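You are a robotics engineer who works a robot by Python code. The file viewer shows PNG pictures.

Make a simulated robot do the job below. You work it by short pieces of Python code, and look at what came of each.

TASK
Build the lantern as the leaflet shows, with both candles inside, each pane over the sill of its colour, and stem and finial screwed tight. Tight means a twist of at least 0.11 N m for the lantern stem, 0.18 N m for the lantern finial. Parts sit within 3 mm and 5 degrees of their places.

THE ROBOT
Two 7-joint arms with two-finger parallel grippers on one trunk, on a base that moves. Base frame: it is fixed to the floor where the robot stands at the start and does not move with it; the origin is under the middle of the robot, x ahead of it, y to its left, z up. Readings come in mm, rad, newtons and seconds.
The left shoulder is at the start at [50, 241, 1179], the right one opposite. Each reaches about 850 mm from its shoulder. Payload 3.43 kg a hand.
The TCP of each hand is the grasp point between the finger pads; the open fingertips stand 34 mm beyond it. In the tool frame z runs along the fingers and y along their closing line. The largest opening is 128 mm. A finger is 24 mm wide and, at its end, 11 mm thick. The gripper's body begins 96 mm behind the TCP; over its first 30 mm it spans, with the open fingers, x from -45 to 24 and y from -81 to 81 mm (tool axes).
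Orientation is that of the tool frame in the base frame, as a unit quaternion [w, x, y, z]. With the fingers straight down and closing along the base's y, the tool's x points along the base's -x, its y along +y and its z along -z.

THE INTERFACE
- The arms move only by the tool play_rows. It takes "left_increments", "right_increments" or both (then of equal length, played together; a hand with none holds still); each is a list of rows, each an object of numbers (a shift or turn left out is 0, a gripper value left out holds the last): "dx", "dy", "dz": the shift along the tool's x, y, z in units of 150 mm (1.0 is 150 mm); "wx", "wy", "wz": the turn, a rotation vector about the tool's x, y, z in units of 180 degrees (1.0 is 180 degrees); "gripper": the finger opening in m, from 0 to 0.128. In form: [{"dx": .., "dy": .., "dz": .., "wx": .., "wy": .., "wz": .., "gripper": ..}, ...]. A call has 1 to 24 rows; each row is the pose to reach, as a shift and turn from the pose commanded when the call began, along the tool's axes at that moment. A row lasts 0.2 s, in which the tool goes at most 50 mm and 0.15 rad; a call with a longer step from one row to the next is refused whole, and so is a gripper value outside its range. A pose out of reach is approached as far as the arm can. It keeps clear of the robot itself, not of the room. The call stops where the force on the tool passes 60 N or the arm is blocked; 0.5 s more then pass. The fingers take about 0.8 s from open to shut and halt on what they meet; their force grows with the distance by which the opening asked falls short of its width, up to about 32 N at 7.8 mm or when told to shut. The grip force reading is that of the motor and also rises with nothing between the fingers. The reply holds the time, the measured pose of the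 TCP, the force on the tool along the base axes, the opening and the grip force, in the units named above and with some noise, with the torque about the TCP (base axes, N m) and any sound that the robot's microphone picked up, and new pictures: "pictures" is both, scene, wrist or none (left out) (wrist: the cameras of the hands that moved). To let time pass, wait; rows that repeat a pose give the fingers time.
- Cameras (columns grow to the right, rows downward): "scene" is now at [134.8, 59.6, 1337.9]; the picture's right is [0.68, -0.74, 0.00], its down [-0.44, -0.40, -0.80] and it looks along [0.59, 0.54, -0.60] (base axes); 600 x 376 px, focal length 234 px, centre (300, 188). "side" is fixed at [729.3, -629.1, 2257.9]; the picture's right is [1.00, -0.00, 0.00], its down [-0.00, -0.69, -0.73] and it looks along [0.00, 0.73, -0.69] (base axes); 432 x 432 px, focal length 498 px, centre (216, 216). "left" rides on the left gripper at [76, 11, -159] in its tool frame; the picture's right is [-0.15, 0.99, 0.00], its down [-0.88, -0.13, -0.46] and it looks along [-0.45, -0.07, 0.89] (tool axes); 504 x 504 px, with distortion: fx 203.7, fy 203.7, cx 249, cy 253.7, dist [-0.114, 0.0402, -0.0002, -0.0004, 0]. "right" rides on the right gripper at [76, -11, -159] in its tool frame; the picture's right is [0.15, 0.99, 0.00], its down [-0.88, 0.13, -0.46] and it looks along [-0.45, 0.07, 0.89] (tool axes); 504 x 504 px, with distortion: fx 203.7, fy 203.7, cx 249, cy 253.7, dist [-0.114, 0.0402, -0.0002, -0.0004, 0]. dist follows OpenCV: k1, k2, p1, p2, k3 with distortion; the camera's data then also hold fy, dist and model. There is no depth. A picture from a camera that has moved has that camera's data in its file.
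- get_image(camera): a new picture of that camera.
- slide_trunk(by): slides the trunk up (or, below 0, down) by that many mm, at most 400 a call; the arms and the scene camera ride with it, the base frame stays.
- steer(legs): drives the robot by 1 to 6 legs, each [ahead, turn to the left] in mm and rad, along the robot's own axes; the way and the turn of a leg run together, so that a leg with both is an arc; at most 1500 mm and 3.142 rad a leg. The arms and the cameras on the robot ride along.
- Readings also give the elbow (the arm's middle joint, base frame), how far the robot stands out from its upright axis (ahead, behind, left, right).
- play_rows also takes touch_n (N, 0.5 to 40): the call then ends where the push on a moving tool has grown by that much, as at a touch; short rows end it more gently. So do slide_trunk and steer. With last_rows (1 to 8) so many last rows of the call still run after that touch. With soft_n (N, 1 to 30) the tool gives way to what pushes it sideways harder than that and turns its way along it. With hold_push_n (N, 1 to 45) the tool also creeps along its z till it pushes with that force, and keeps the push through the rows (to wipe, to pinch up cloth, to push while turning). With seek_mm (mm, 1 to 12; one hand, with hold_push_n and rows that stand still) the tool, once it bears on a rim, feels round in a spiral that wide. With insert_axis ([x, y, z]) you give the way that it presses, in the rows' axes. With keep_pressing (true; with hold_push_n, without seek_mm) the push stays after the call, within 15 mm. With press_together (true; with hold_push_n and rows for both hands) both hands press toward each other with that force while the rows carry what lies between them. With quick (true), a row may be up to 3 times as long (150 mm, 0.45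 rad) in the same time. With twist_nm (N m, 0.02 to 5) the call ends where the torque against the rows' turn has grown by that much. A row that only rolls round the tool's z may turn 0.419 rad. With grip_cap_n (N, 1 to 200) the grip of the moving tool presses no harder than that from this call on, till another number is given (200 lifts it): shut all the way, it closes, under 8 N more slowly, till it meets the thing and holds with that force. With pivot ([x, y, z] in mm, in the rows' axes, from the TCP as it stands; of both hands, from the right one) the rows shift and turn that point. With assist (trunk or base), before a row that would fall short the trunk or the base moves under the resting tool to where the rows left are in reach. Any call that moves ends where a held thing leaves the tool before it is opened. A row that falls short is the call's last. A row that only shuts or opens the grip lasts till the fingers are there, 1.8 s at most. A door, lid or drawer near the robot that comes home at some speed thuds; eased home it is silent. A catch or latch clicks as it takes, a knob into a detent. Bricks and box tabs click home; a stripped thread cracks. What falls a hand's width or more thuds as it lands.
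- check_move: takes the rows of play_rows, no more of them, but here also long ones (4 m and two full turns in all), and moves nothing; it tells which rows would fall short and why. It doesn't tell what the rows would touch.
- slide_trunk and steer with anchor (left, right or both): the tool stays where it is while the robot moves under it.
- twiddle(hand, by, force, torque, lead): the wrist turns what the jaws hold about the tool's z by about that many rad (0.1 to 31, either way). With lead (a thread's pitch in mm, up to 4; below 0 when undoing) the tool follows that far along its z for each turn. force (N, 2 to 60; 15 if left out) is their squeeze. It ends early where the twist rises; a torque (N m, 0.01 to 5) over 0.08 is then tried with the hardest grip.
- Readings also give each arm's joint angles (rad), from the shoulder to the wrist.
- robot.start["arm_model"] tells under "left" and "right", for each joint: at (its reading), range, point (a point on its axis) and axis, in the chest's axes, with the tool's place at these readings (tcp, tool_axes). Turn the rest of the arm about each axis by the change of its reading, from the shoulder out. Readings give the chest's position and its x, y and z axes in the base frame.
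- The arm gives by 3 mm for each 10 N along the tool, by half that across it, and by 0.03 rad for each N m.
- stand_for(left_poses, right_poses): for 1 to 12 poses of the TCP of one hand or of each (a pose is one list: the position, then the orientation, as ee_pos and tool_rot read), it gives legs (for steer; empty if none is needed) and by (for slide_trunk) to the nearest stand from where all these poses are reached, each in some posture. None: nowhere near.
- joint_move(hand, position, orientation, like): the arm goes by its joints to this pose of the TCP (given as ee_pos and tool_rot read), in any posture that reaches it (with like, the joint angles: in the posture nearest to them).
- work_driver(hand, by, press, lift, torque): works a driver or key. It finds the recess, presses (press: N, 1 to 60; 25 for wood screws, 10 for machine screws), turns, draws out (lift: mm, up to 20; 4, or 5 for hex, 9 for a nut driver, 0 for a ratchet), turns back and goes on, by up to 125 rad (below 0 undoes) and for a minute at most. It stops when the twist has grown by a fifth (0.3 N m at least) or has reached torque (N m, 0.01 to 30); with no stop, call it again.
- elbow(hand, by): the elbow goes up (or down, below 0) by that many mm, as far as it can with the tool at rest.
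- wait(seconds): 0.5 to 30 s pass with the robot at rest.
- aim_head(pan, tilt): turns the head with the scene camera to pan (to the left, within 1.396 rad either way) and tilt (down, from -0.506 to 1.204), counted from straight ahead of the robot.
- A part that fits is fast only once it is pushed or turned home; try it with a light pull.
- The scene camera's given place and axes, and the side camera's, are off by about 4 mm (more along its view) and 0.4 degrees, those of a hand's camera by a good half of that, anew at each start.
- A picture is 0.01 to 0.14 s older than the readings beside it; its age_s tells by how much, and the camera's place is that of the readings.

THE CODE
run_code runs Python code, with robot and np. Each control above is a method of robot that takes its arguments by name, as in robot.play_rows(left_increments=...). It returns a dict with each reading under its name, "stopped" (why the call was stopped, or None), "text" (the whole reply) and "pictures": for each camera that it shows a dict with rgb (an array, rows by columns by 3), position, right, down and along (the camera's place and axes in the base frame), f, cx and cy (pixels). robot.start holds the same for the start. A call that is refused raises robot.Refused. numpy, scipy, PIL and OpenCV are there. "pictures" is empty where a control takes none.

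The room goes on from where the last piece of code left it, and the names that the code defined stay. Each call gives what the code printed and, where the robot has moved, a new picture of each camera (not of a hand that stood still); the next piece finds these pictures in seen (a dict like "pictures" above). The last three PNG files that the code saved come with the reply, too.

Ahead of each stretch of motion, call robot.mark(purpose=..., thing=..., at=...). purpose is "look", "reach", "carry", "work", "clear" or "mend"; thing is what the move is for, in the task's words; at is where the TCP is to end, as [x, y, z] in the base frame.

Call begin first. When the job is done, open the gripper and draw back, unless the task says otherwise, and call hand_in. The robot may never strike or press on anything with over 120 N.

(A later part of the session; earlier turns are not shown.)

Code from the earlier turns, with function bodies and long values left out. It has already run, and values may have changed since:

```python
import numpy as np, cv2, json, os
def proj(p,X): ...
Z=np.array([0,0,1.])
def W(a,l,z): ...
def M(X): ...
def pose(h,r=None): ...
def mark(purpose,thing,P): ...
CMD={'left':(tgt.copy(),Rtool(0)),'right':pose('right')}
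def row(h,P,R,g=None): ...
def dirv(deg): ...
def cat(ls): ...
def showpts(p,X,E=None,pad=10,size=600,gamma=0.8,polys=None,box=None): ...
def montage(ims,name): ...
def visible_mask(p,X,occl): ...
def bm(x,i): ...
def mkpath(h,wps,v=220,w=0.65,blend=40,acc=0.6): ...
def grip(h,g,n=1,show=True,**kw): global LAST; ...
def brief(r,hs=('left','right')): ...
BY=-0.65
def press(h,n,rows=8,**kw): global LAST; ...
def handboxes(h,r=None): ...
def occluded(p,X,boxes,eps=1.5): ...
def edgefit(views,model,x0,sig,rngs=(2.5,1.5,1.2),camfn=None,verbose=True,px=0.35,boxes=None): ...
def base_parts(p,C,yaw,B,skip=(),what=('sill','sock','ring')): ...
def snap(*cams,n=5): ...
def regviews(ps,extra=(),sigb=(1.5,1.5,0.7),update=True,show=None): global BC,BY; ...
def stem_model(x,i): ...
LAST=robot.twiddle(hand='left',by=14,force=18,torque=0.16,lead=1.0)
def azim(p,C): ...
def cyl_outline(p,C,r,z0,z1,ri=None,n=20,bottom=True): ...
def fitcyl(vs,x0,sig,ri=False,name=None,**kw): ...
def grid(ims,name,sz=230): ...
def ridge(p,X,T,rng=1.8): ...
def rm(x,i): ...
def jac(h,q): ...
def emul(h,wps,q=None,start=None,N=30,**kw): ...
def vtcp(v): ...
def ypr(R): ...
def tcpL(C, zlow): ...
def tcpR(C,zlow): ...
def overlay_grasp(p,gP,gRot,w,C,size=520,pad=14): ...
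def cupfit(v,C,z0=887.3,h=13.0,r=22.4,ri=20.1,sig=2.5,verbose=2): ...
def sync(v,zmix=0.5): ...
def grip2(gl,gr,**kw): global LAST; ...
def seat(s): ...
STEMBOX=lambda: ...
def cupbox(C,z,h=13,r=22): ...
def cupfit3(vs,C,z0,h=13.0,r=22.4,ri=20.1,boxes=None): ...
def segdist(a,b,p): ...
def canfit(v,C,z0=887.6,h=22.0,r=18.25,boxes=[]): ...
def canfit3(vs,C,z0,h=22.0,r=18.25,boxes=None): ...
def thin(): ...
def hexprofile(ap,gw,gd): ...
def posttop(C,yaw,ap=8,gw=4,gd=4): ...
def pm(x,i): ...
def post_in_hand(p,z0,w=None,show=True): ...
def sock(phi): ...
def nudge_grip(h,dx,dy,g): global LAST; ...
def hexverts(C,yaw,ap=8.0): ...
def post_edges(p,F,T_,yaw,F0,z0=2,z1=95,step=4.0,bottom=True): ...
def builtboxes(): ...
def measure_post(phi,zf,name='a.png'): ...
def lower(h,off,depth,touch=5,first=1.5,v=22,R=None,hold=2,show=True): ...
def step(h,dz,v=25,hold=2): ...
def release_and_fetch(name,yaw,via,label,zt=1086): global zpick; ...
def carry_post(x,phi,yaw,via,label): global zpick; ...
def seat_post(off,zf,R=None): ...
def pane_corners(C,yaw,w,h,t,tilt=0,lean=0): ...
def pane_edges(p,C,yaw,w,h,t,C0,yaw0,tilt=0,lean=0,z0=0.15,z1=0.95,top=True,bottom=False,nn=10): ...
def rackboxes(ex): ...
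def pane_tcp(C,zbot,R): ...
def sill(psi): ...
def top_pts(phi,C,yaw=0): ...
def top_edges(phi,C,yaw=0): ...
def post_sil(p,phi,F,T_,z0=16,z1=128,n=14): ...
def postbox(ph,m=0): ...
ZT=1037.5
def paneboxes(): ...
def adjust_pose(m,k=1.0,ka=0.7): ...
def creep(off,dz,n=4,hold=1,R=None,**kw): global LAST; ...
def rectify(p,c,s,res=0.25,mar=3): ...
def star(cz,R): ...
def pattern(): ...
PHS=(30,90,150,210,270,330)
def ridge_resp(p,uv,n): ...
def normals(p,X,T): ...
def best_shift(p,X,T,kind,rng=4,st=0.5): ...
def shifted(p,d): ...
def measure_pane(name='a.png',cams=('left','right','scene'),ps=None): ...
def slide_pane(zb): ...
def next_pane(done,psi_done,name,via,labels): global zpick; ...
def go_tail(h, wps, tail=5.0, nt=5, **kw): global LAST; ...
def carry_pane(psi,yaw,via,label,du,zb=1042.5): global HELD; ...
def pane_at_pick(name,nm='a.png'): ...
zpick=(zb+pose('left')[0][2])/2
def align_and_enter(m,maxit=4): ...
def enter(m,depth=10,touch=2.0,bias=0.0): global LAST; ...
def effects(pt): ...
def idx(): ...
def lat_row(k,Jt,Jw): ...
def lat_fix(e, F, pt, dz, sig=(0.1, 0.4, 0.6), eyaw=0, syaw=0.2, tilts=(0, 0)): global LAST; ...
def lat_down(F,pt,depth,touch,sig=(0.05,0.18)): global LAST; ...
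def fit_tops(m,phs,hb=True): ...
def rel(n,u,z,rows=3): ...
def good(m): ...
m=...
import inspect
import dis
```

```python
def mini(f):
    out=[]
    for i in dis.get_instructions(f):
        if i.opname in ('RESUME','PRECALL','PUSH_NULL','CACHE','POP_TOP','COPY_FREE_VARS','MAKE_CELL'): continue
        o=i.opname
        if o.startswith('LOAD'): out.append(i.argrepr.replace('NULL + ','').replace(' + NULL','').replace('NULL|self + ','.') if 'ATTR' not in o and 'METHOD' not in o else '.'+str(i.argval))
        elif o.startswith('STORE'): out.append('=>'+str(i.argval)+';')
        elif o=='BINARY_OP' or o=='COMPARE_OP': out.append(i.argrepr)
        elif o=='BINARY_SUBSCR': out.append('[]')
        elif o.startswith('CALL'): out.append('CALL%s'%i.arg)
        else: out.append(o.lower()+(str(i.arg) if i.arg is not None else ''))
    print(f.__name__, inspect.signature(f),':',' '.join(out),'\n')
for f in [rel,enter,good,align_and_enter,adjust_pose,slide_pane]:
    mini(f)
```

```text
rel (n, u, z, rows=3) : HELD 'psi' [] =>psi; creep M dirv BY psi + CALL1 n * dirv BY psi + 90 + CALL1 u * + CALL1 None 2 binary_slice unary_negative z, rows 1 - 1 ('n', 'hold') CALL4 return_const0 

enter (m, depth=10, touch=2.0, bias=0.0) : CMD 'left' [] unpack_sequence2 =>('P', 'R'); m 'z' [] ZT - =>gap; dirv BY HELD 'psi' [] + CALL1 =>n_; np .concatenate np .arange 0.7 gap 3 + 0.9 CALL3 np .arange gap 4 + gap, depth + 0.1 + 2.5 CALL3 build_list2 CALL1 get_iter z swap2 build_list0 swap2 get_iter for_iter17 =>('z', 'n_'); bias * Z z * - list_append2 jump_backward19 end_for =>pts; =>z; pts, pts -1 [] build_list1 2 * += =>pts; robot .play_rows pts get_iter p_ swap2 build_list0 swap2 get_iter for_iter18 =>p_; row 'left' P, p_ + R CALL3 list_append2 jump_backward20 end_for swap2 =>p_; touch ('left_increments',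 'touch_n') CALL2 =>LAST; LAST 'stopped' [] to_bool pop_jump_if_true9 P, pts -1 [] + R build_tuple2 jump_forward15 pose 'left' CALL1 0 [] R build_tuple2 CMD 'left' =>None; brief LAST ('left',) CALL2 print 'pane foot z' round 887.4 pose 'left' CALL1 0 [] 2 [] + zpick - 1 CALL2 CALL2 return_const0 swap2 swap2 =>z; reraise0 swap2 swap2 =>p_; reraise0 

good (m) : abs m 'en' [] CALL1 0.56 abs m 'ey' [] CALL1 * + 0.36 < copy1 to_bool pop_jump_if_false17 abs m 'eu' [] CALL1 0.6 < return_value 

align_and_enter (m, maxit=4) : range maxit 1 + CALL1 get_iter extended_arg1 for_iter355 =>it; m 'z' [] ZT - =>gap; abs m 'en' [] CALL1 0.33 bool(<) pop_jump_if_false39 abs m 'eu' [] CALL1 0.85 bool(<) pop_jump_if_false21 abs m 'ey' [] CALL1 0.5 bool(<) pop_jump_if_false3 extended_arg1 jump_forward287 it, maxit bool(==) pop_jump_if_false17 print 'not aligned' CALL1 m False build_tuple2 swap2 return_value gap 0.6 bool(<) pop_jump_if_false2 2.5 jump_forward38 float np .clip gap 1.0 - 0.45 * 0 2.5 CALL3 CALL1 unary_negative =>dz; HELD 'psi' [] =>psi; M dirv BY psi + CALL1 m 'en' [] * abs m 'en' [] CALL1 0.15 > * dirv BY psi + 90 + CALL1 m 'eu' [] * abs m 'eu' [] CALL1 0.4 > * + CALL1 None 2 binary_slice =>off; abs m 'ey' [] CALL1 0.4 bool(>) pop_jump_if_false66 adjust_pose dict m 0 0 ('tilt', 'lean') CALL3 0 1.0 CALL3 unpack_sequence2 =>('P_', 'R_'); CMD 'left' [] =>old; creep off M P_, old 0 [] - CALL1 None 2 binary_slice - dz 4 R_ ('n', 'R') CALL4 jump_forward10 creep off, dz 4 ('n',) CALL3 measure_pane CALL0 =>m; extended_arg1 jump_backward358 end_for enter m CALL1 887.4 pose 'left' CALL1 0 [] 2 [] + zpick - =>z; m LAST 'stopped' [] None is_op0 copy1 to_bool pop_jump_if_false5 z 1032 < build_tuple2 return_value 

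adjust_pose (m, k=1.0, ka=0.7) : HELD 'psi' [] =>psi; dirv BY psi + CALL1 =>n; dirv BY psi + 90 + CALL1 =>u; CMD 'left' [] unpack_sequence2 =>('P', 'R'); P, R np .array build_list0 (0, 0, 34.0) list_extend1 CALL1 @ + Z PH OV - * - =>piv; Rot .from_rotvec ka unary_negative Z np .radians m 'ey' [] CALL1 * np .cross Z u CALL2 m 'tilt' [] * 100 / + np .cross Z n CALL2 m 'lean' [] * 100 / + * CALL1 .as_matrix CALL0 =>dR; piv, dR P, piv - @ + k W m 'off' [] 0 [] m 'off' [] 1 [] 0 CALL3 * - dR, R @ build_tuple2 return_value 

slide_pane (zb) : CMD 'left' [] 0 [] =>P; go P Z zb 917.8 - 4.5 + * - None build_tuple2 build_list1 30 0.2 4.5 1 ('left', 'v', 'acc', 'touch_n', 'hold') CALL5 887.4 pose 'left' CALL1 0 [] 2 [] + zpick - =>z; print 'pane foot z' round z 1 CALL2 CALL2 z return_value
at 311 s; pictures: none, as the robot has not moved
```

```python
mini(creep); mini(measure_pane)
mark('carry','green pane',W(591,125,1045))
P_,R_=adjust_pose(dict(m,tilt=0,lean=0),0,0.7)
old=CMD['left']
psi=HELD['psi']
off=M(dirv(BY+psi)*0.35)[:2]-M(P_-old[0])[:2]
creep(off,0.6,n=3,R=R_)
m=measure_pane()
```

```text
ack_sequence2 =>o0; =>R0_; o0 Z 60 * + R0_ np .array build_list0 (1.8, 32, 59) list_extend1 CALL1 build_tuple3 =>held; STEMBOX CALL0 paneboxes CALL0 + cupbox seat 1 CALL1 906 25 19 CALL4 cupbox seat -1 CALL1 906 25 19 CALL4 build_list2 + thin CALL0 + =>fixed; build_list0 =>G; pframe build_tuple1 <code object world at 0x7ff5bbac4770, file "code70", line 33> make_function set_function_attribute8 =>world; enumerate v0 CALL1 get_iter extended_arg3 for_iter803 unpack_sequence2 =>i; =>v; v 'position' [] o0 - R0_ @ =>loc; np .sign loc 0 [] CALL1 =>s; build_list0 =>gs; enumerate PHS CALL1 get_iter for_iter71 unpack_sequence2 =>k; =>ph; top_edges ph sock ph CALL1 Z ZT * + CALL2 unpack_sequence2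 =>X; =>T; gs .append dict k X T 0 ('t', 'X', 'T', 'kind') CALL4 CALL1 jump_backward73 end_for base_parts v BC BY BP ('sill',) ('what',) CALL5 unpack_sequence2 =>X; =>T; gs .append dict 'base' X T 0 ('t', 'X', 'T', 'kind') CALL4 CALL1 abs loc 0 [] CALL1 np .linalg .norm loc build_list0 (0, 0, 30) list_extend1 - CALL1 / 0.22 bool(>) pop_jump_if_false51 gs .append dict 'pane' PAT 0 [] s 1.5 * 0 0 build_list3 + PAT 1 [] 1 ('t', 'X', 'T', 'kind') CALL4 CALL1 jump_forward236 np .sign loc 1 [] CALL1 =>k; seg np .array s unary_negative 1.5 * k PW * 2 / 3 build_list3 CALL1 np .array s unary_negative 1.5 * k PW * 2 / 100 build_list3 CALL1 24 0 CALL4 seg np .array s 1.5 * k PW * 2 / 0 build_list3 CALL1 np .array s 1.5 * k unary_negative PW * 2 / 0 build_list3 CALL1 14 0.1 CALL4 build_list2 =>e; cat e CALL1 unpack_sequence2 =>X; =>T; gs .append dict 'pane' X T 0 ('t', 'X', 'T', 'kind') CALL4 CALL1 gs get_iter extended_arg1 for_iter265 =>g; world g x0 CALL2 unpack_sequence2 =>X; =>T; proj v X CALL2 =>uv; v 'rgb' [] .shape None 2 binary_slice unpack_sequence2 =>H_; =>W_; fixed enumerate PHS CALL1 get_iter j q swap3 build_list0 swap2 get_iter for_iter29 unpack_sequence2 =>j; =>q; j g 't' [] bool(!=) pop_jump_if_true2 jump_backward17 postbox q 0.5 CALL2 list_append2 jump_backward31 end_for swap3 =>q; =>j; + g 't' [] 'pane' bool(!=) pop_jump_if_false3 held build_list1 jump_forward1 build_list0 + =>bx; occluded v X bx CALL3 unary_invert uv None None build_slice2 0 build_tuple2 [] 6 > & uv None None build_slice2 0 build_tuple2 [] W_ 6 - < & uv None None build_slice2 1 build_tuple2 [] 6 > & uv None None build_slice2 1 build_tuple2 [] H_ 6 - < & =>ok; ok .sum CALL0 5 bool(>=) pop_jump_if_true2 jump_backward219 g .update g 'X' [] ok [] g 'T' [] ok [] i ('X', 'T', 'i') CALL3 G .append g CALL1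 extended_arg1 jump_backward268 end_for extended_arg3 jump_backward806 end_for v0 build_tuple1 <code object <lambda> at 0x7ff5bbaf44f0, file "code70", line 50> make_function set_function_attribute8 =>cam; x0 .copy CALL0 =>x; enumerate (1.3, 1.1, 0.9) CALL1 get_iter extended_arg1 for_iter333 unpack_sequence2 =>it; =>rng; range len v0 CALL1 CALL1 get_iter i swap2 build_list0 swap2 get_iter for_iter12 =>i; cam x i CALL2 list_append2 jump_backward14 end_for =>cs; =>i; it 0 bool(==) pop_jump_if_false110 range len v0 CALL1 CALL1 get_iter i g swap3 build_list0 swap2 get_iter for_iter77 =>i; best_shift cs i [] build_list1 cat G get_iter g swap2 build_list0 swap2 get_iter for_iter34 =>g; g 'i' [] i bool(==) pop_jump_if_true2 jump_backward14 g 't' [] 'pane' bool(!=) pop_jump_if_true2 jump_backward25 world g x CALL2 list_append2 jump_backward36 end_for swap2 =>g; CALL1 list_extend1 0 list_append1 2.5 list_append1 CALL6 CALL0 list_append2 jump_backward79 end_for =>sh; =>i; =>g; G get_iter for_iter125 =>g; world g x CALL2 unpack_sequence2 =>X; =>T; cs g 'i' [] [] =>v; it 0 bool(==) pop_jump_if_false62 shifted v g 'kind' [] to_bool pop_jump_if_false14 best_shift v X T 1 CALL4 jump_forward27 g 't' [] 'pane' bool(==) pop_jump_if_false9 g 'i' [] 0 bool(==) pop_jump_if_true8 sh g 'i' [] [] jump_forward1 (0, 0) CALL2 =>v; g 'kind' [] to_bool pop_jump_if_false6 ridge jump_forward5 find_edges v X T rng CALL4 g 'E' =>None; jump_backward127 end_for (False,) G cam sig v0 world x0 build_tuple6 <code object f at 0x5594772a6820, file "code70", line 59> make_function set_function_attribute8 set_function_attribute1 =>f; least_squares f x sig ('x_scale',) CALL3 =>sol; sol .x =>x; extended_arg1 jump_backward336 end_for np .linalg .inv sol .jac .T sol .jac @ CALL1 =>cov; psi 30 - 360 % psi 30 + 360 % =>pb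; =>pa; pa pb build_tuple2 get_iter q swap2 build_list0 swap2 get_iter for_iter69 =>q; W build_list0 x 6 2 PHS .index q CALL1 * + 8 2 PHS .index q CALL1 * + binary_slice list_extend1 0 list_append1 CALL6 CALL0 list_append2 jump_backward71 end_for swap2 =>q; unpack_sequence2 =>da; =>db; x 0 [] da db + n @ 2 / - =>en; x 1 [] da db + u @ 2 / - =>eu; x 3 [] np .degrees db da - n @ 75 / CALL1 + =>ey; print 'by tcp' x0 None 6 binary_slice 'fit' x None 6 binary_slice '+-' np .sqrt np .diag cov CALL1 CALL1 None 6 binary_slice 'posts n' round da n @ 2 CALL2 round db n @ 2 CALL2 'u' round da u @ 2 CALL2 round db u @ 2 CALL2 'pane res' zip G f x True CALL2 CALL2 get_iter g d swap3 build_list0 swap2 get_iter for_iter109 unpack_sequence2 =>g; =>d; g 't' [] 'pane' bool(==) pop_jump_if_true2 jump_backward17 len d CALL1 to_bool pop_jump_if_true2 jump_backward35 g 'i' [] len d CALL1 round float np .median np .abs d CALL1 CALL1 CALL1 2 CALL2 build_tuple3 list_append2 jump_backward111 end_for swap3 =>d; =>g; CALL14 print 'ERR normal %.2f along %.2f yaw %.2f  z %.1f tilt %.2f lean %.2f' en eu ey x 2 [] x 4 [] x 5 [] build_tuple6 % CALL1 pframe x CALL1 unpack_sequence2 =>o; =>Rr; Rr o build_tuple2 <code object <lambda> at 0x7ff5bbaf4620, file "code70", line 69> make_function set_function_attribute8 =>c; build_list0 =>ims; c 1 1 0 CALL3 c 1 -1 0 CALL3 c -1 -1 0 CALL3 c -1 1 0 CALL3 c 1 1 0 CALL3 build_list5 build_list1 (1, -1) get_iter s k swap3 build_list0 swap2 get_iter for_iter33 =>s; (1, -1) get_iter get_iter for_iter23 =>k; c s k 0 CALL3 c s k 0.2 CALL3 build_list2 list_append3 jump_backward25 end_for jump_backward35 end_for swap3 =>k; =>s; + pa da build_tuple2 pb db build_tuple2 build_tuple2 get_iter q d swap3 build_list0 swap2 get_iter for_iter67 unpack_sequence2 =>q; =>d; np .vstack top_pts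 q sock q CALL1 d + Z ZT * + CALL2 build_list1 2 * CALL1 list_append2 jump_backward69 end_for swap3 =>d; =>q; + =>polys; name to_bool pop_jump_if_false188 range len v0 CALL1 CALL1 get_iter for_iter152 =>i; cam x i CALL2 =>v; np .vstack polys get_iter p_ swap2 build_list0 swap2 get_iter for_iter24 =>p_; np .array p_ CALL1 list_append2 jump_backward26 end_for swap2 =>p_; CALL1 =>X; showpts v X None 4 i 0 bool(==) pop_jump_if_false2 480 jump_forward1 400 polys ('pad', 'size', 'polys') CALL6 =>im; i 0 bool(==) pop_jump_if_false38 ims .append showpts v X None 4 480 X 0 [] X 0 [] build_list2 build_list1 ('pad', 'size', 'polys') CALL6 CALL1 ims .append im CALL1 jump_backward154 end_for montage ims name CALL2 dict M n en * u eu * + CALL1 None 2 binary_slice en eu ey x 2 [] x 4 [] x 5 [] x range len v0 CALL1 CALL1 get_iter i swap2 build_list0 swap2 get_iter for_iter12 =>i; cam x i CALL2 list_append2 jump_backward14 end_for swap2 =>i; ps LAST CMD 'left' [] ('off', 'en', 'eu', 'ey', 'z', 'tilt', 'lean', 'x', 'views', 'ps', 'r', 'cmd') CALL12 return_value swap2 swap2 =>p; reraise0 swap2 swap3 =>c; =>ph; reraise0 swap2 swap3 =>q; =>j; reraise0 swap2 swap2 =>i; reraise0 swap2 swap2 =>g; reraise0 swap2 swap3 =>g; =>i; reraise0 swap2 swap2 =>q; reraise0 swap2 swap3 =>d; =>g; reraise0 swap2 swap3 =>k; =>s; reraise0 swap2 swap3 =>d; =>q; reraise0 swap2 swap2 =>p_; reraise0 swap2 swap2 =>i; reraise0 

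t 311.8 stopped: None
  left [ 591.15  124.22 1167.6 ] ypr [-91.37 -15.17   0.29] w 2.0 gf 32.0 F [ 0.86 -0.52 -0.5 ] T [ 0.03 -0.03  0.03] q [ 1.9   0.78 -1.37  2.07  1.97 -1.56  0.07]
by tcp [  -1.82    0.91 1039.51   -0.88   -0.65    0.55] fit [   0.04    0.59 1038.97   -0.79   -0.33    0.37] +- [0.19 0.29 0.34 0.2  0.39 0.24] posts n -0.34 0.28 u -0.28 -0.14 pane res [(0, 37, 0.16), (1, 28, 0.17), (2, 76, 0.09)]
ERR normal 0.07 along 0.80 yaw -0.32  z 1039.0 tilt -0.33 lean 0.37
at 312 s; pictures: scene, side, a.png
```

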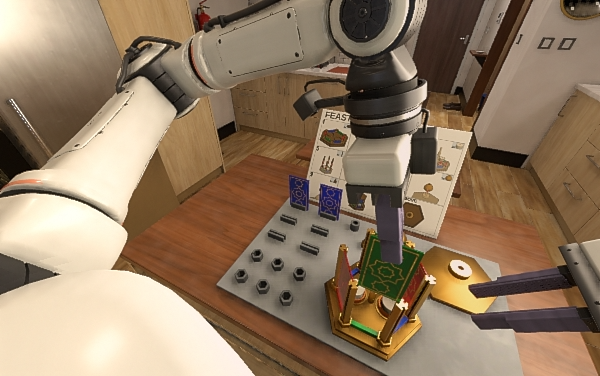

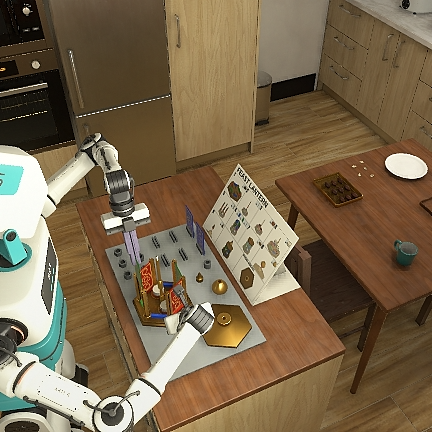

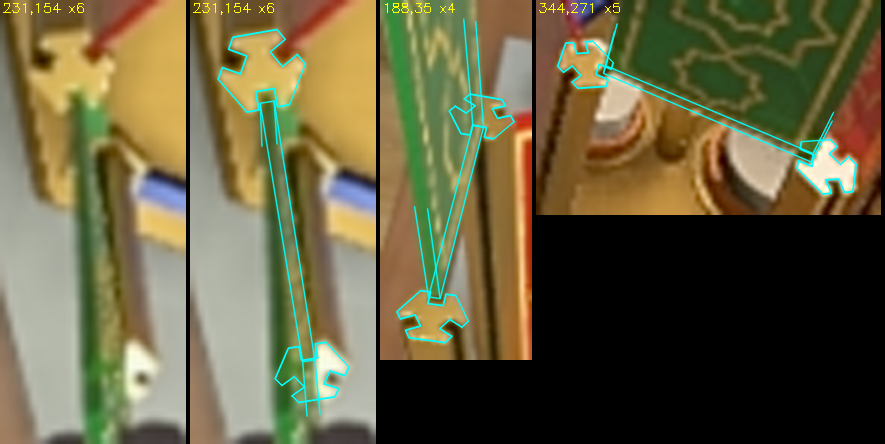

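```python
enter(m,touch=3.5)
zb=887.4+pose('left')[0][2]-zpick
if LAST['stopped'] is None and zb<1032:
    zb=slide_pane(zb)
```

```text
t 313.5 stopped: stopped in row 6 (left hand): the force on the tool changed by as much as was asked; the commanded pose now lies on the row's line, as far along as the tool got
  left [ 591.01  124.4  1163.9 ] ypr [-91.37 -15.17   0.29] w 2.0 gf 31.6 F [-0.05  0.13 -0.3 ] T [ 0.   -0.01  0.01] q [ 1.89  0.78 -1.37  2.08  1.97 -1.56  0.07]
   stopped in row 6 (left hand): the force on the tool changed by as much as was asked; the commanded pose now lies on the row's line, as far along as the tool got
pane foot z 1036.2
at 313 s; pictures: scene, side
```

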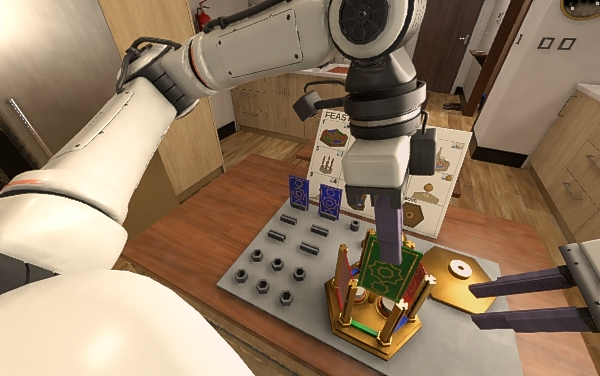

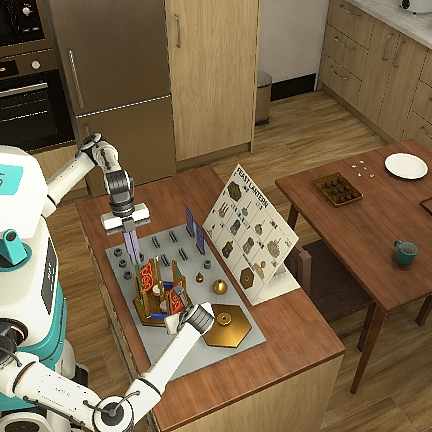

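```python
m=measure_pane()
ps=m['ps']
print([p['cam'] for p in ps])
ims=[]
for v,nm in zip(m['views'],['l','r','s']):
    for ph in (150,210):
        C=sock(ph)+Z*ZT
        uv=proj(v,C[None])[0]
        r=18
        x0,y0=int(uv[0]-r),int(uv[1]-r)
        a=np.clip(v['rgb'][y0:y0+2*r,x0:x0+2*r],0,255).astype(np.uint8)
        from PIL import Image
        ims.append(np.array(Image.fromarray(a).resize((360,360),Image.BICUBIC)))
Image.fromarray(np.vstack([np.hstack(ims[0::2]),np.hstack(ims[1::2])])).save('b.png')
```

```text
by tcp [  -0.68    1.89 1036.81   -0.97   -0.55    0.32] fit [   0.26    0.07 1037.5    -0.86   -0.24    0.22] +- [0.19 0.29 0.35 0.2  0.4  0.24] posts n -0.41 0.29 u -0.28 -0.09 pane res [(0, 36, 0.09), (1, 25, 0.14), (2, 76, 0.09)]
ERR normal 0.32 along 0.26 yaw -0.33  z 1037.5 tilt -0.24 lean 0.22
['left', 'right', 'scene']
at 313 s; pictures: a.png, b.png
```

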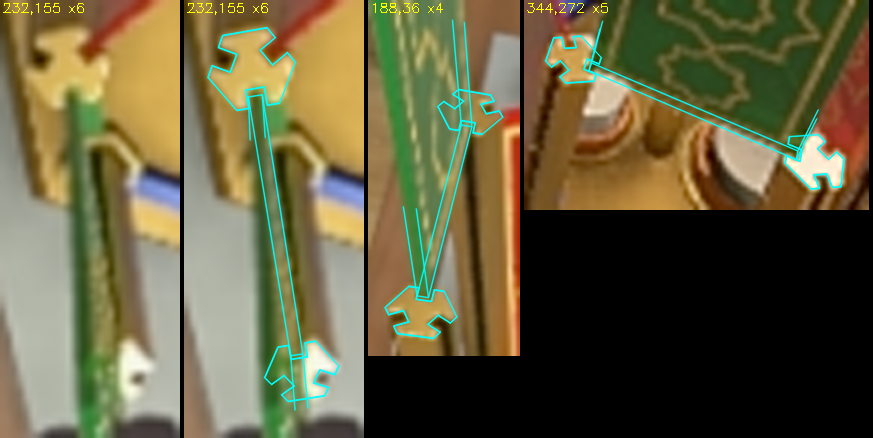

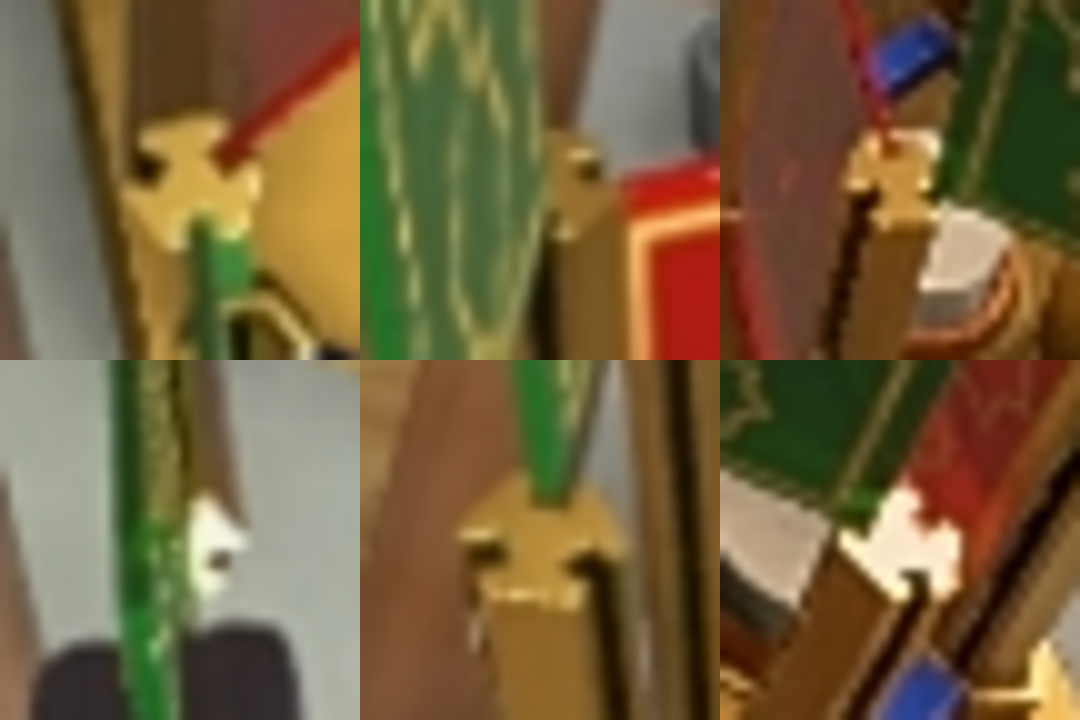

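```python
mini(row)
def ease(ns,us=None,push=2.0,yaws=None):
    global LAST
    P,R=CMD['left']; psi=HELD['psi']; n_=dirv(BY+psi); u_=dirv(BY+psi+90)
    us=us if us is not None else [0]*len(ns)
    rows=[row('left',P+n_*a+u_*b,R) for a,b in zip(ns,us)]
    z0=pose('left')[0][2]
    LAST=robot.play_rows(left_increments=rows,hold_push_n=push,insert_axis=list(map(float,R.T@np.array([0,0,-1.]))))
    print(LAST['text'][:400])
    z1=pose('left')[0][2]
    CMD['left']=(P+n_*ns[-1]+u_*us[-1]+Z*(z1-z0),R)
    brief(LAST,('left',))
    zb=887.4+z1-zpick
    print('pane foot z',round(zb,1),'dz',z1-z0)
    return zb
zb=ease([-0.2,-0.4,-0.6,-0.8,-0.8,-0.8])
m=measure_pane()
```

```text
row (h, P, R, g=None) : CMD h [] unpack_sequence2 =>('P0_', 'R0_'); R0_ .T P, P0_ - @ 150 / =>d; Rot .from_matrix R0_ .T R @ CALL1 .as_rotvec CALL0 np .pi / =>wv; dict float d 0 [] CALL1 float d 1 [] CALL1 float d 2 [] CALL1 float wv 0 [] CALL1 float wv 1 [] CALL1 float wv 2 [] CALL1 ('dx', 'dy', 'dz', 'wx', 'wy', 'wz') CALL6 =>o; g pop_jump_if_none35 float np .clip g 0 0.128 CALL3 CALL1 o 'gripper' =>None; o return_value 

t: 314.8
left_ee_pos: [482.9, 363.1, 1165.0]
left_tool_rot: [0.114, 0.541, 0.83, -0.07]
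left_wrist_force: [0.2, -0.5, 3.3]
left_mean force: [0.04, -0.2, 2.14]
left_ft_torque: [-0.01, 0.01, 0.01]
left_grip_width: 2.0
left_gripper_force: 32.3
left_joint angles: [1.89, 0.782, -1.37, 2.073, 1.962, -1.555, 0.068]
left_elbow: [342.2, 685.0, 1310.0]
right_ee_pos: [616.6, 231.0, 1036.5]
right_tool_rot: [-
t 314.8 stopped: None
  left [ 591.54  122.93 1165.  ] ypr [-91.45 -15.37   0.42] w 2.0 gf 32.3 F [-0.03 -0.54  3.3 ] T [-0.    0.01  0.01] q [ 1.89  0.78 -1.37  2.07  1.96 -1.55  0.07]
   left_mean force: [0.04, -0.2, 2.14] | right_mean force: [0.15, -0.22, 0.3]
pane foot z 1037.2 dz 1.099999999999909
by tcp [  -1.78    0.54 1036.75   -0.77   -0.55    0.55] fit [  -0.93    0.77 1037.08   -0.69   -0.32    0.46] +- [0.19 0.29 0.34 0.2  0.39 0.24] posts n -0.26 0.23 u -0.21 -0.11 pane res [(0, 35, 0.1), (1, 28, 0.09), (2, 77, 0.09)]
ERR normal -0.92 along 0.93 yaw -0.31  z 1037.1 tilt -0.32 lean 0.46
at 315 s; pictures: scene, side, a.png
```

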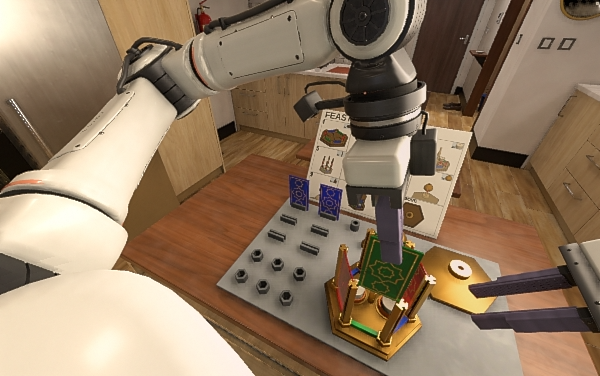

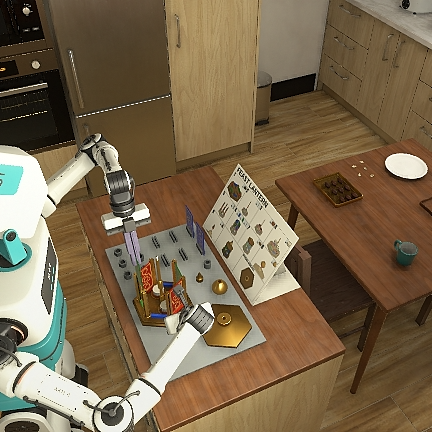

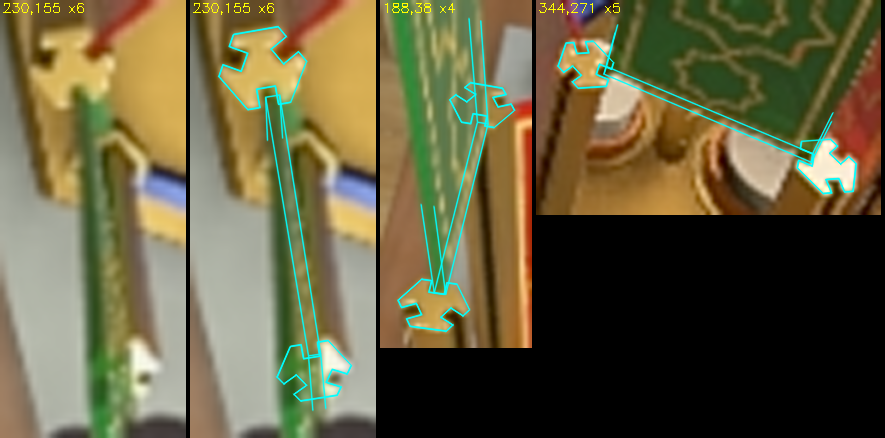

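```python
ns=[0,0.15,0.3,0.45,0.6,0.75,0.9,0.9,0.9]
zb=ease(ns,us=[-0.1,-0.2,-0.3,-0.4,-0.5,-0.5,-0.5,-0.5,-0.5],push=6)
m=measure_pane()
```

```text
t: 316.8
left_ee_pos: [481.2, 363.7, 1164.4]
left_tool_rot: [0.116, 0.541, 0.83, -0.069]
left_wrist_force: [0.4, -0.2, 6.7]
left_mean force: [0.25, -0.77, 5.34]
left_ft_torque: [0.07, -0.02, -0.01]
left_grip_width: 2.0
left_gripper_force: 31.7
left_joint angles: [1.89, 0.785, -1.368, 2.08, 1.958, -1.555, 0.073]
left_elbow: [341.2, 686.0, 1309.5]
right_ee_pos: [616.4, 230.8, 1036.6]
right_tool_rot:
t 316.8 stopped: None
  left [ 590.26  124.2  1164.4 ] ypr [-91.48 -15.5    0.65] w 2.0 gf 31.7 F [ 0.28 -0.35  6.7 ] T [ 0.05 -0.05 -0.01] q [ 1.89  0.79 -1.37  2.08  1.96 -1.55  0.07]
   left_mean force: [0.25, -0.77, 5.34] | right_mean force: [-0.23, 0.26, 0.41]
pane foot z 1036.6 dz -0.599999999999909
by tcp [  -1.38    0.06 1036.67   -0.84   -0.63    0.83] fit [  -0.42    0.35 1036.98   -0.71   -0.28    0.81] +- [0.2  0.29 0.34 0.2  0.4  0.24] posts n 0.28 0.8 u -0.57 -0.14 pane res [(0, 34, 0.14), (1, 31, 0.17), (2, 76, 0.1)]
ERR normal -0.96 along 0.71 yaw -0.32  z 1037.0 tilt -0.28 lean 0.81
at 317 s; pictures: scene, side, a.png
```

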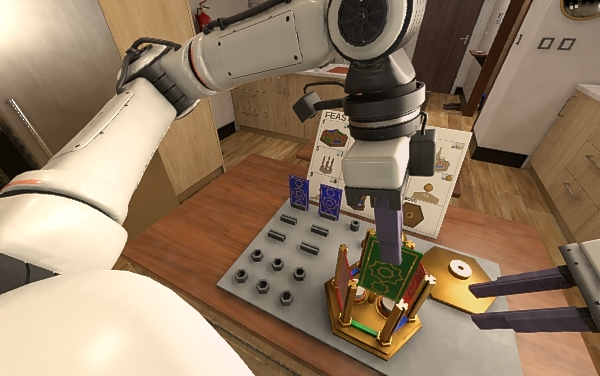

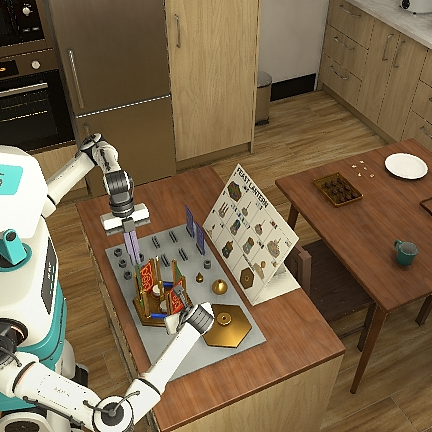

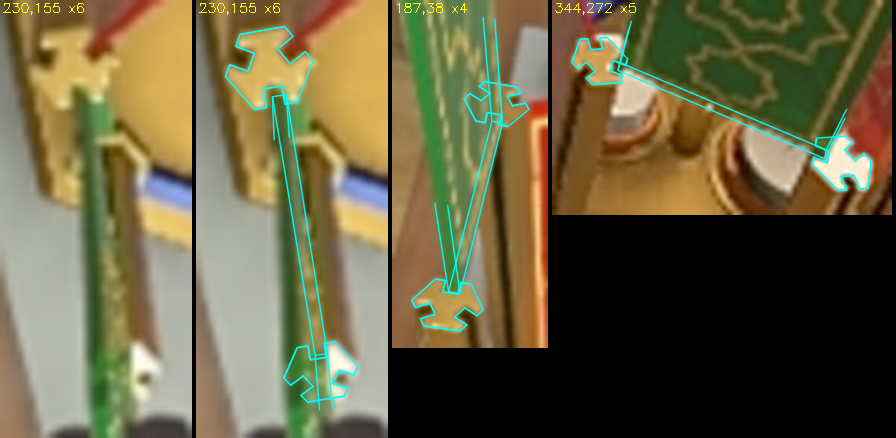

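```python
rel(0,0,2.2)
m=measure_pane()
```

```text
t 317.5 stopped: None
  left [ 590.84  125.91 1166.  ] ypr [-91.28 -15.27   0.34] w 2.0 gf 32.3 F [-0.78  0.92  0.7 ] T [-0.01 -0.    0.01] q [ 1.89  0.79 -1.37  2.08  1.96 -1.56  0.07]
by tcp [  -1.67   -0.19 1037.89   -0.83   -0.37    0.6 ] fit [   0.31   -0.83 1037.11   -0.78   -0.11    0.54] +- [0.2  0.29 0.35 0.2  0.39 0.24] posts n -0.64 0.37 u 0.11 -0.13 pane res [(0, 35, 0.1), (1, 28, 0.11), (2, 77, 0.1)]
ERR normal 0.45 along -0.82 yaw 0.00  z 1037.1 tilt -0.11 lean 0.54
at 318 s; pictures: scene, side, a.png
```

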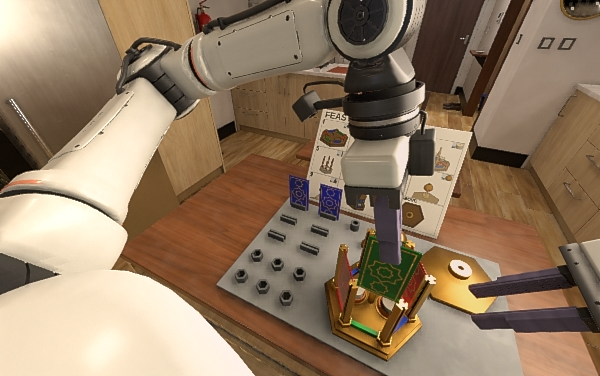

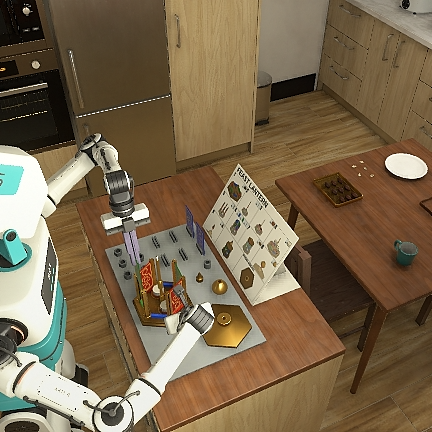

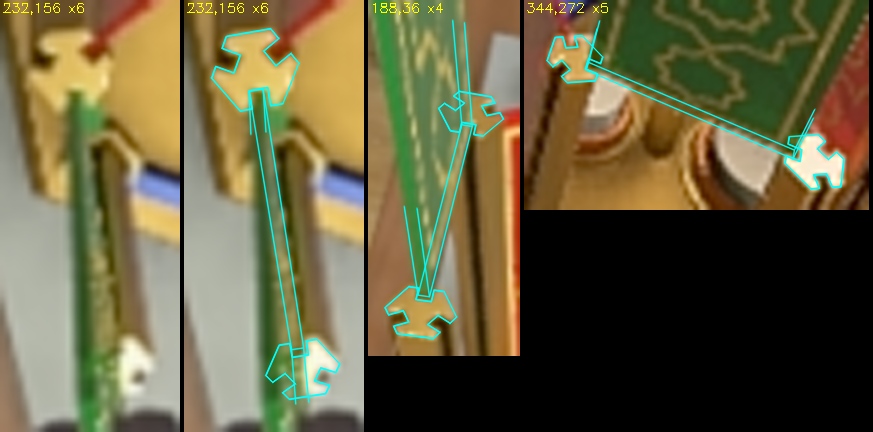

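```python
rel(-0.4,0.5,0.8)
m=measure_pane()
```

```text
t 318.4 stopped: None
  left [ 590.71  123.99 1164.8 ] ypr [-91.28 -15.27   0.34] w 2.0 gf 32.1 F [-0.13 -0.05 -1.  ] T [ 0.01 -0.04  0.01] q [ 1.89  0.78 -1.37  2.07  1.96 -1.56  0.07]
by tcp [  -1.21    1.73 1036.97   -0.84   -0.42    0.57] fit [  -0.42    0.22 1037.73   -0.69   -0.16    0.36] +- [0.19 0.29 0.34 0.2  0.39 0.23] posts n -0.33 0.24 u -0.24 -0.11 pane res [(0, 37, 0.14), (1, 31, 0.13), (2, 77, 0.08)]
ERR normal -0.37 along 0.39 yaw -0.25  z 1037.7 tilt -0.16 lean 0.36
at 318 s; pictures: scene, side, a.png
```

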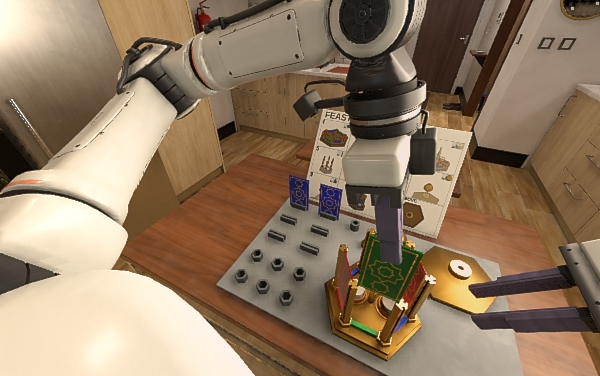

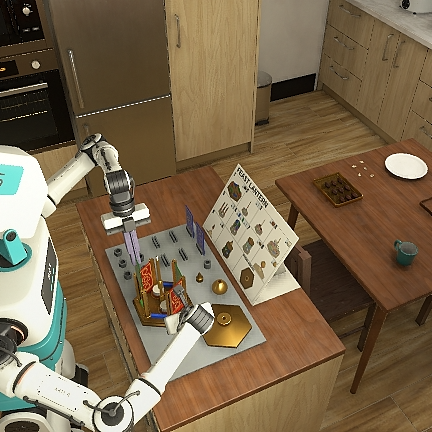

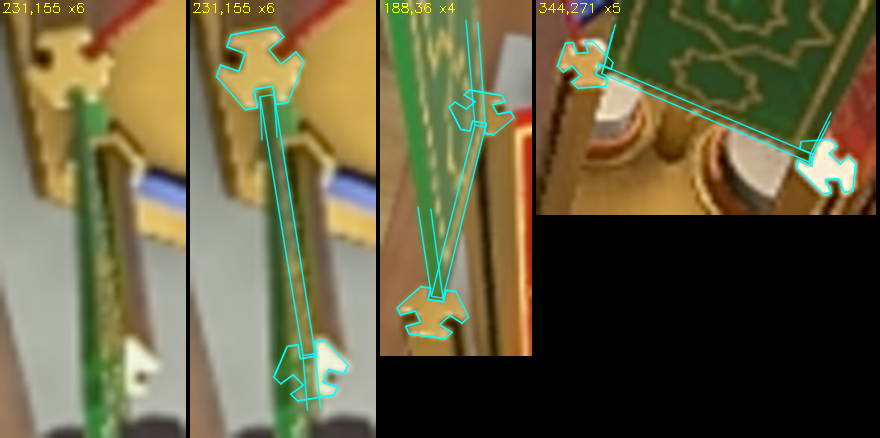

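```python
enter(m,touch=4.5)
zb=887.4+pose('left')[0][2]-zpick
if LAST['stopped'] is None and zb<1032:
    zb=slide_pane(zb)
else:
    m=measure_pane()
```

```text
t 319.9 stopped: stopped in row 5 (left hand): the force on the tool changed by as much as was asked; the commanded pose now lies on the row's line, as far along as the tool got
  left [ 590.71  124.21 1165.  ] ypr [-91.25 -15.4    0.14] w 2.0 gf 31.4 F [ 0.   0.  -0.2] T [-0.01 -0.02  0.  ] q [ 1.89  0.78 -1.36  2.07  1.96 -1.56  0.07]
   stopped in row 5 (left hand): the force on the tool changed by as much as was asked; the commanded pose now lies on the row's line, as far along as the tool got
pane foot z 1037.2
by tcp [  -1.92    1.43 1037.44   -0.76   -0.7     0.38] fit [  -0.37    0.36 1037.9    -0.65   -0.4     0.15] +- [0.2  0.29 0.35 0.2  0.39 0.24] posts n -0.36 0.27 u -0.26 -0.15 pane res [(0, 37, 0.17), (1, 29, 0.13), (2, 76, 0.07)]
ERR normal -0.33 along 0.57 yaw -0.17  z 1037.9 tilt -0.40 lean 0.15
at 320 s; pictures: scene, side, a.png
```

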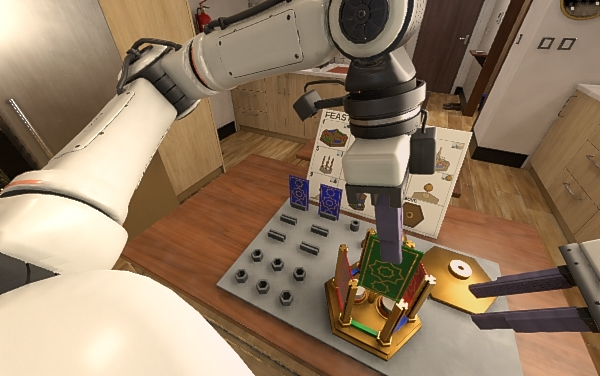

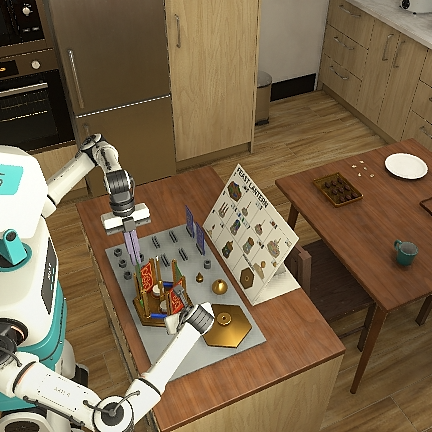

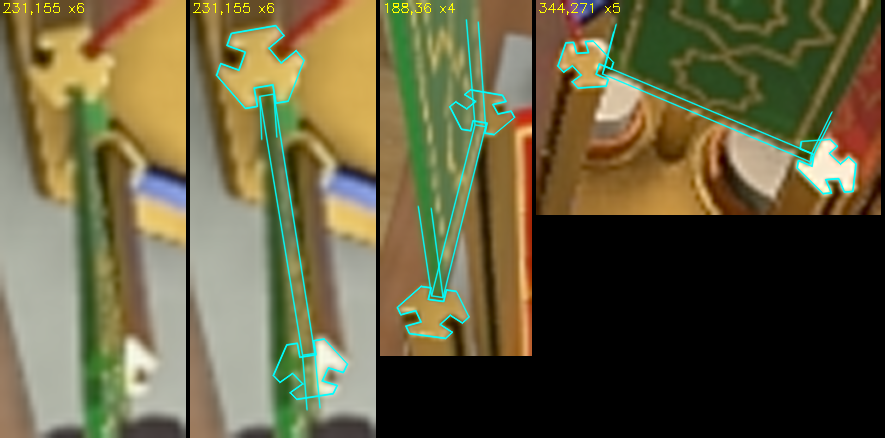

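```python
zb=ease([0]*6,push=5)
r=robot.wait(seconds=0.5)
for rr in (LAST,r):
    F=M0(rr['left_wrist_force']) if 'M0' in globals() else None
    Rm=np.array([dirv(0),dirv(90),Z])
    F=Rm@np.array(rr.get('left_mean force',rr['left_wrist_force'])); T=Rm@np.array(rr['left_ft_torque'])*1000
    print(F,T,'contact y rel TCP',(T[0]-127*F[1])/F[2],'x',(-T[1]-127*F[0])/F[2])
m=measure_pane()
```

```text
t: 321.2
left_ee_pos: [483.5, 364.0, 1163.6]
left_tool_rot: [0.118, 0.539, 0.831, -0.074]
left_wrist_force: [0.4, -0.1, 5.2]
left_mean force: [-0.21, 0.32, 3.14]
left_ft_torque: [-0.11, -0.05, 0.02]
left_grip_width: 2.0
left_gripper_force: 31.8
left_joint angles: [1.88, 0.789, -1.361, 2.079, 1.957, -1.552, 0.07]
left_elbow: [342.0, 688.9, 1310.1]
right_ee_pos: [616.5, 231.0, 1036.4]
right_tool_rot
t 321.2 stopped: None
  left [ 592.47  123.49 1163.6 ] ypr [-91.17 -16.01   0.25] w 2.0 gf 31.8 F [ 0.32 -0.26  5.2 ] T [-0.12  0.    0.02] q [ 1.88  0.79 -1.36  2.08  1.96 -1.55  0.07]
   left_mean force: [-0.21, 0.32, 3.14] | right_mean force: [0.32, -0.35, 0.13]
pane foot z 1035.8 dz -1.400000000000091
[-0.05  0.38  3.14] [-120.82    1.59   20.  ] contact y rel TCP -53.80498263304946 x 1.6667826850978278
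[0.07 0.43 4.35] [-166.06   22.88    0.  ] contact y rel TCP -50.76175732294391 x -7.311456818301029
by tcp [  -1.85    2.96 1036.1    -0.86   -1.65    0.27] fit [  -0.87    1.63 1036.55   -0.72   -1.32    0.19] +- [0.2  0.29 0.34 0.2  0.4  0.24] posts n -0.85 0.1 u -0.06 0.66 pane res [(0, 35, 0.14), (1, 29, 0.12), (2, 77, 0.09)]
ERR normal -0.49 along 1.33 yaw -0.00  z 1036.6 tilt -1.32 lean 0.19
at 322 s; pictures: scene, side, a.png
```

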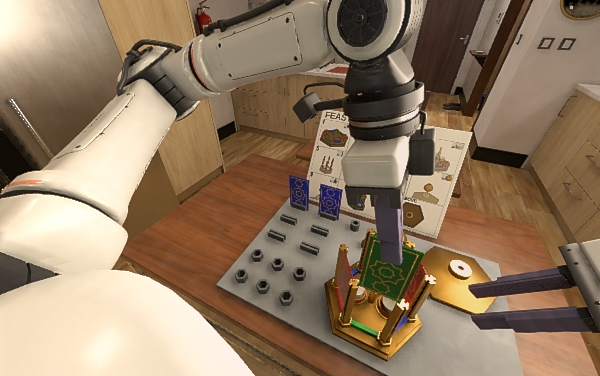

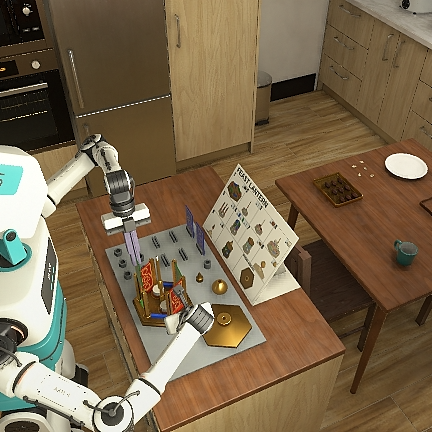

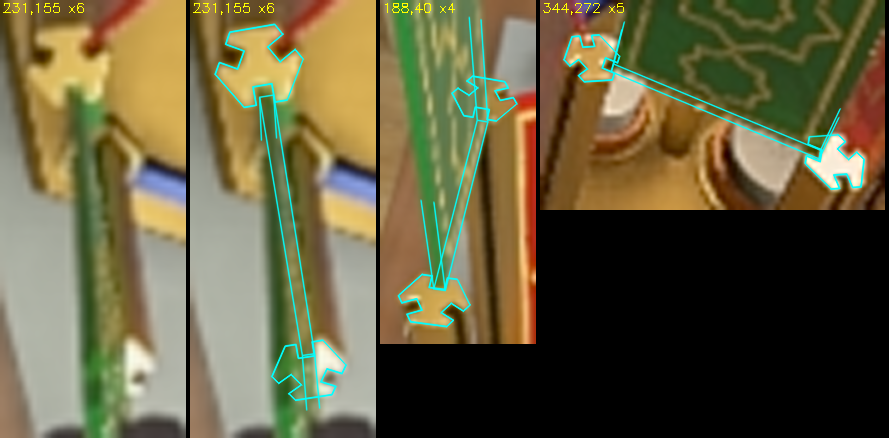

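```python
mini(top_pts); mini(top_edges); mini(edgefit)
ims=[]
n_=dirv(BY+180);u_=dirv(BY+270)
for v,nm in zip(m['views'],['l','r','s']):
    for ph in (150,210):
        k=PHS.index(ph)
        C=sock(ph)+Z*ZT+W(*m['x'][6+2*k:8+2*k],0)
        pts=top_pts(ph,C)
        im=showpts(v,np.array(pts),None,5,500,polys=[np.vstack([pts,pts[:1]])])
        ims.append(im)
montage(ims[2:4],'b.png')
v=m['views'][1];C=sock(210)+Z*ZT
uv=proj(v,C[None])[0]; r=15
x0,y0=int(uv[0]-r),int(uv[1]-r)
a=np.clip(v['rgb'][y0:y0+2*r,x0:x0+2*r],0,255).astype(np.uint8)
Image.fromarray(a).resize((750,750),Image.LANCZOS).save('c.png')
```

```text
top_pts (phi, C, yaw=0) : posttop C BY yaw + phi 120 % 30 bool(==) pop_jump_if_false8 0 + CALL2 return_value 60 + CALL2 return_value 

top_edges (phi, C, yaw=0) : top_pts phi, C yaw CALL3 =>pts; cat range 18 CALL1 get_iter k swap2 build_list0 swap2 get_iter for_iter57 =>k; seg pts, k [] pts, k 1 + 18 % [] build_list0 (1, 2, 2, 2, 1, 4) list_extend1 k 6 % [] k 6 % (1, 2, 3) contains_op0 pop_jump_if_false2 0.3 jump_forward12 k 6 % 5 bool(<) pop_jump_if_false2 0.5 jump_forward1 0.2 CALL4 list_append2 jump_backward59 end_for swap2 =>k; CALL1 return_value swap2 swap2 =>k; reraise0 

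edgefit (views, model, x0, sig, rngs=(2.5, 1.5, 1.2), camfn=None, verbose=True, px=0.35, boxes=None) : np .array x0 float CALL2 =>('x', 'x'); .copy CALL0 =>x0; np .array sig float CALL2 =>sig; camfn pop_jump_if_not_none6 views build_tuple1 <code object <lambda> at 0x7ff5bbf6be50, file "code29", line 24> make_function set_function_attribute8 jump_forward1 camfn =>cam; rngs get_iter for_iter198 =>rng; build_list0 =>E; range len views CALL1 CALL1 get_iter for_iter132 =>i; model x, i CALL2 unpack_sequence2 =>('X', 'T'); find_edges cam x, i CALL2 X, T rng CALL4 unpack_sequence3 =>('e', 'n'); =>w; boxes pop_jump_if_none2 boxes jump_forward19 views i [] .get 'boxes' CALL1 =>bx; bx to_bool pop_jump_if_false20 w occluded views i [] X bx CALL3 unary_invert * =>w; w X views i [] 'position' [] - views i [] 'along' [] @ 20 > * =>w; E .append e, n w build_tuple3 CALL1 jump_backward134 end_for (False,) E cam model px sig x0 build_tuple6 <code object f at 0x559473c78d30, file "code29", line 33> make_function set_function_attribute8 set_function_attribute1 =>f; least_squares f x CALL2 =>s; s .x =>x; jump_backward200 end_for np .sqrt np .diag np .linalg .inv s .jac .T s .jac @ CALL1 CALL1 CALL1 =>sd_; type verbose CALL1 int bool(==) pop_jump_if_false2 verbose jump_forward10 len x CALL1 =>k; verbose to_bool pop_jump_if_false132 print 'fit' x None k binary_slice '+-' sd_ None k binary_slice 'n/med' f x True CALL2 get_iter d swap2 build_list0 swap2 get_iter for_iter91 =>d; len d CALL1 len d CALL1 to_bool pop_jump_if_false59 round float np .median np .abs d CALL1 CALL1 CALL1 2 CALL2 jump_forward1 0 build_tuple2 list_append2 jump_backward93 end_for swap2 =>d; CALL6 x E build_tuple2 return_value swap2 swap2 =>d; reraise0
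at 322 s; pictures: b.png, c.png
```

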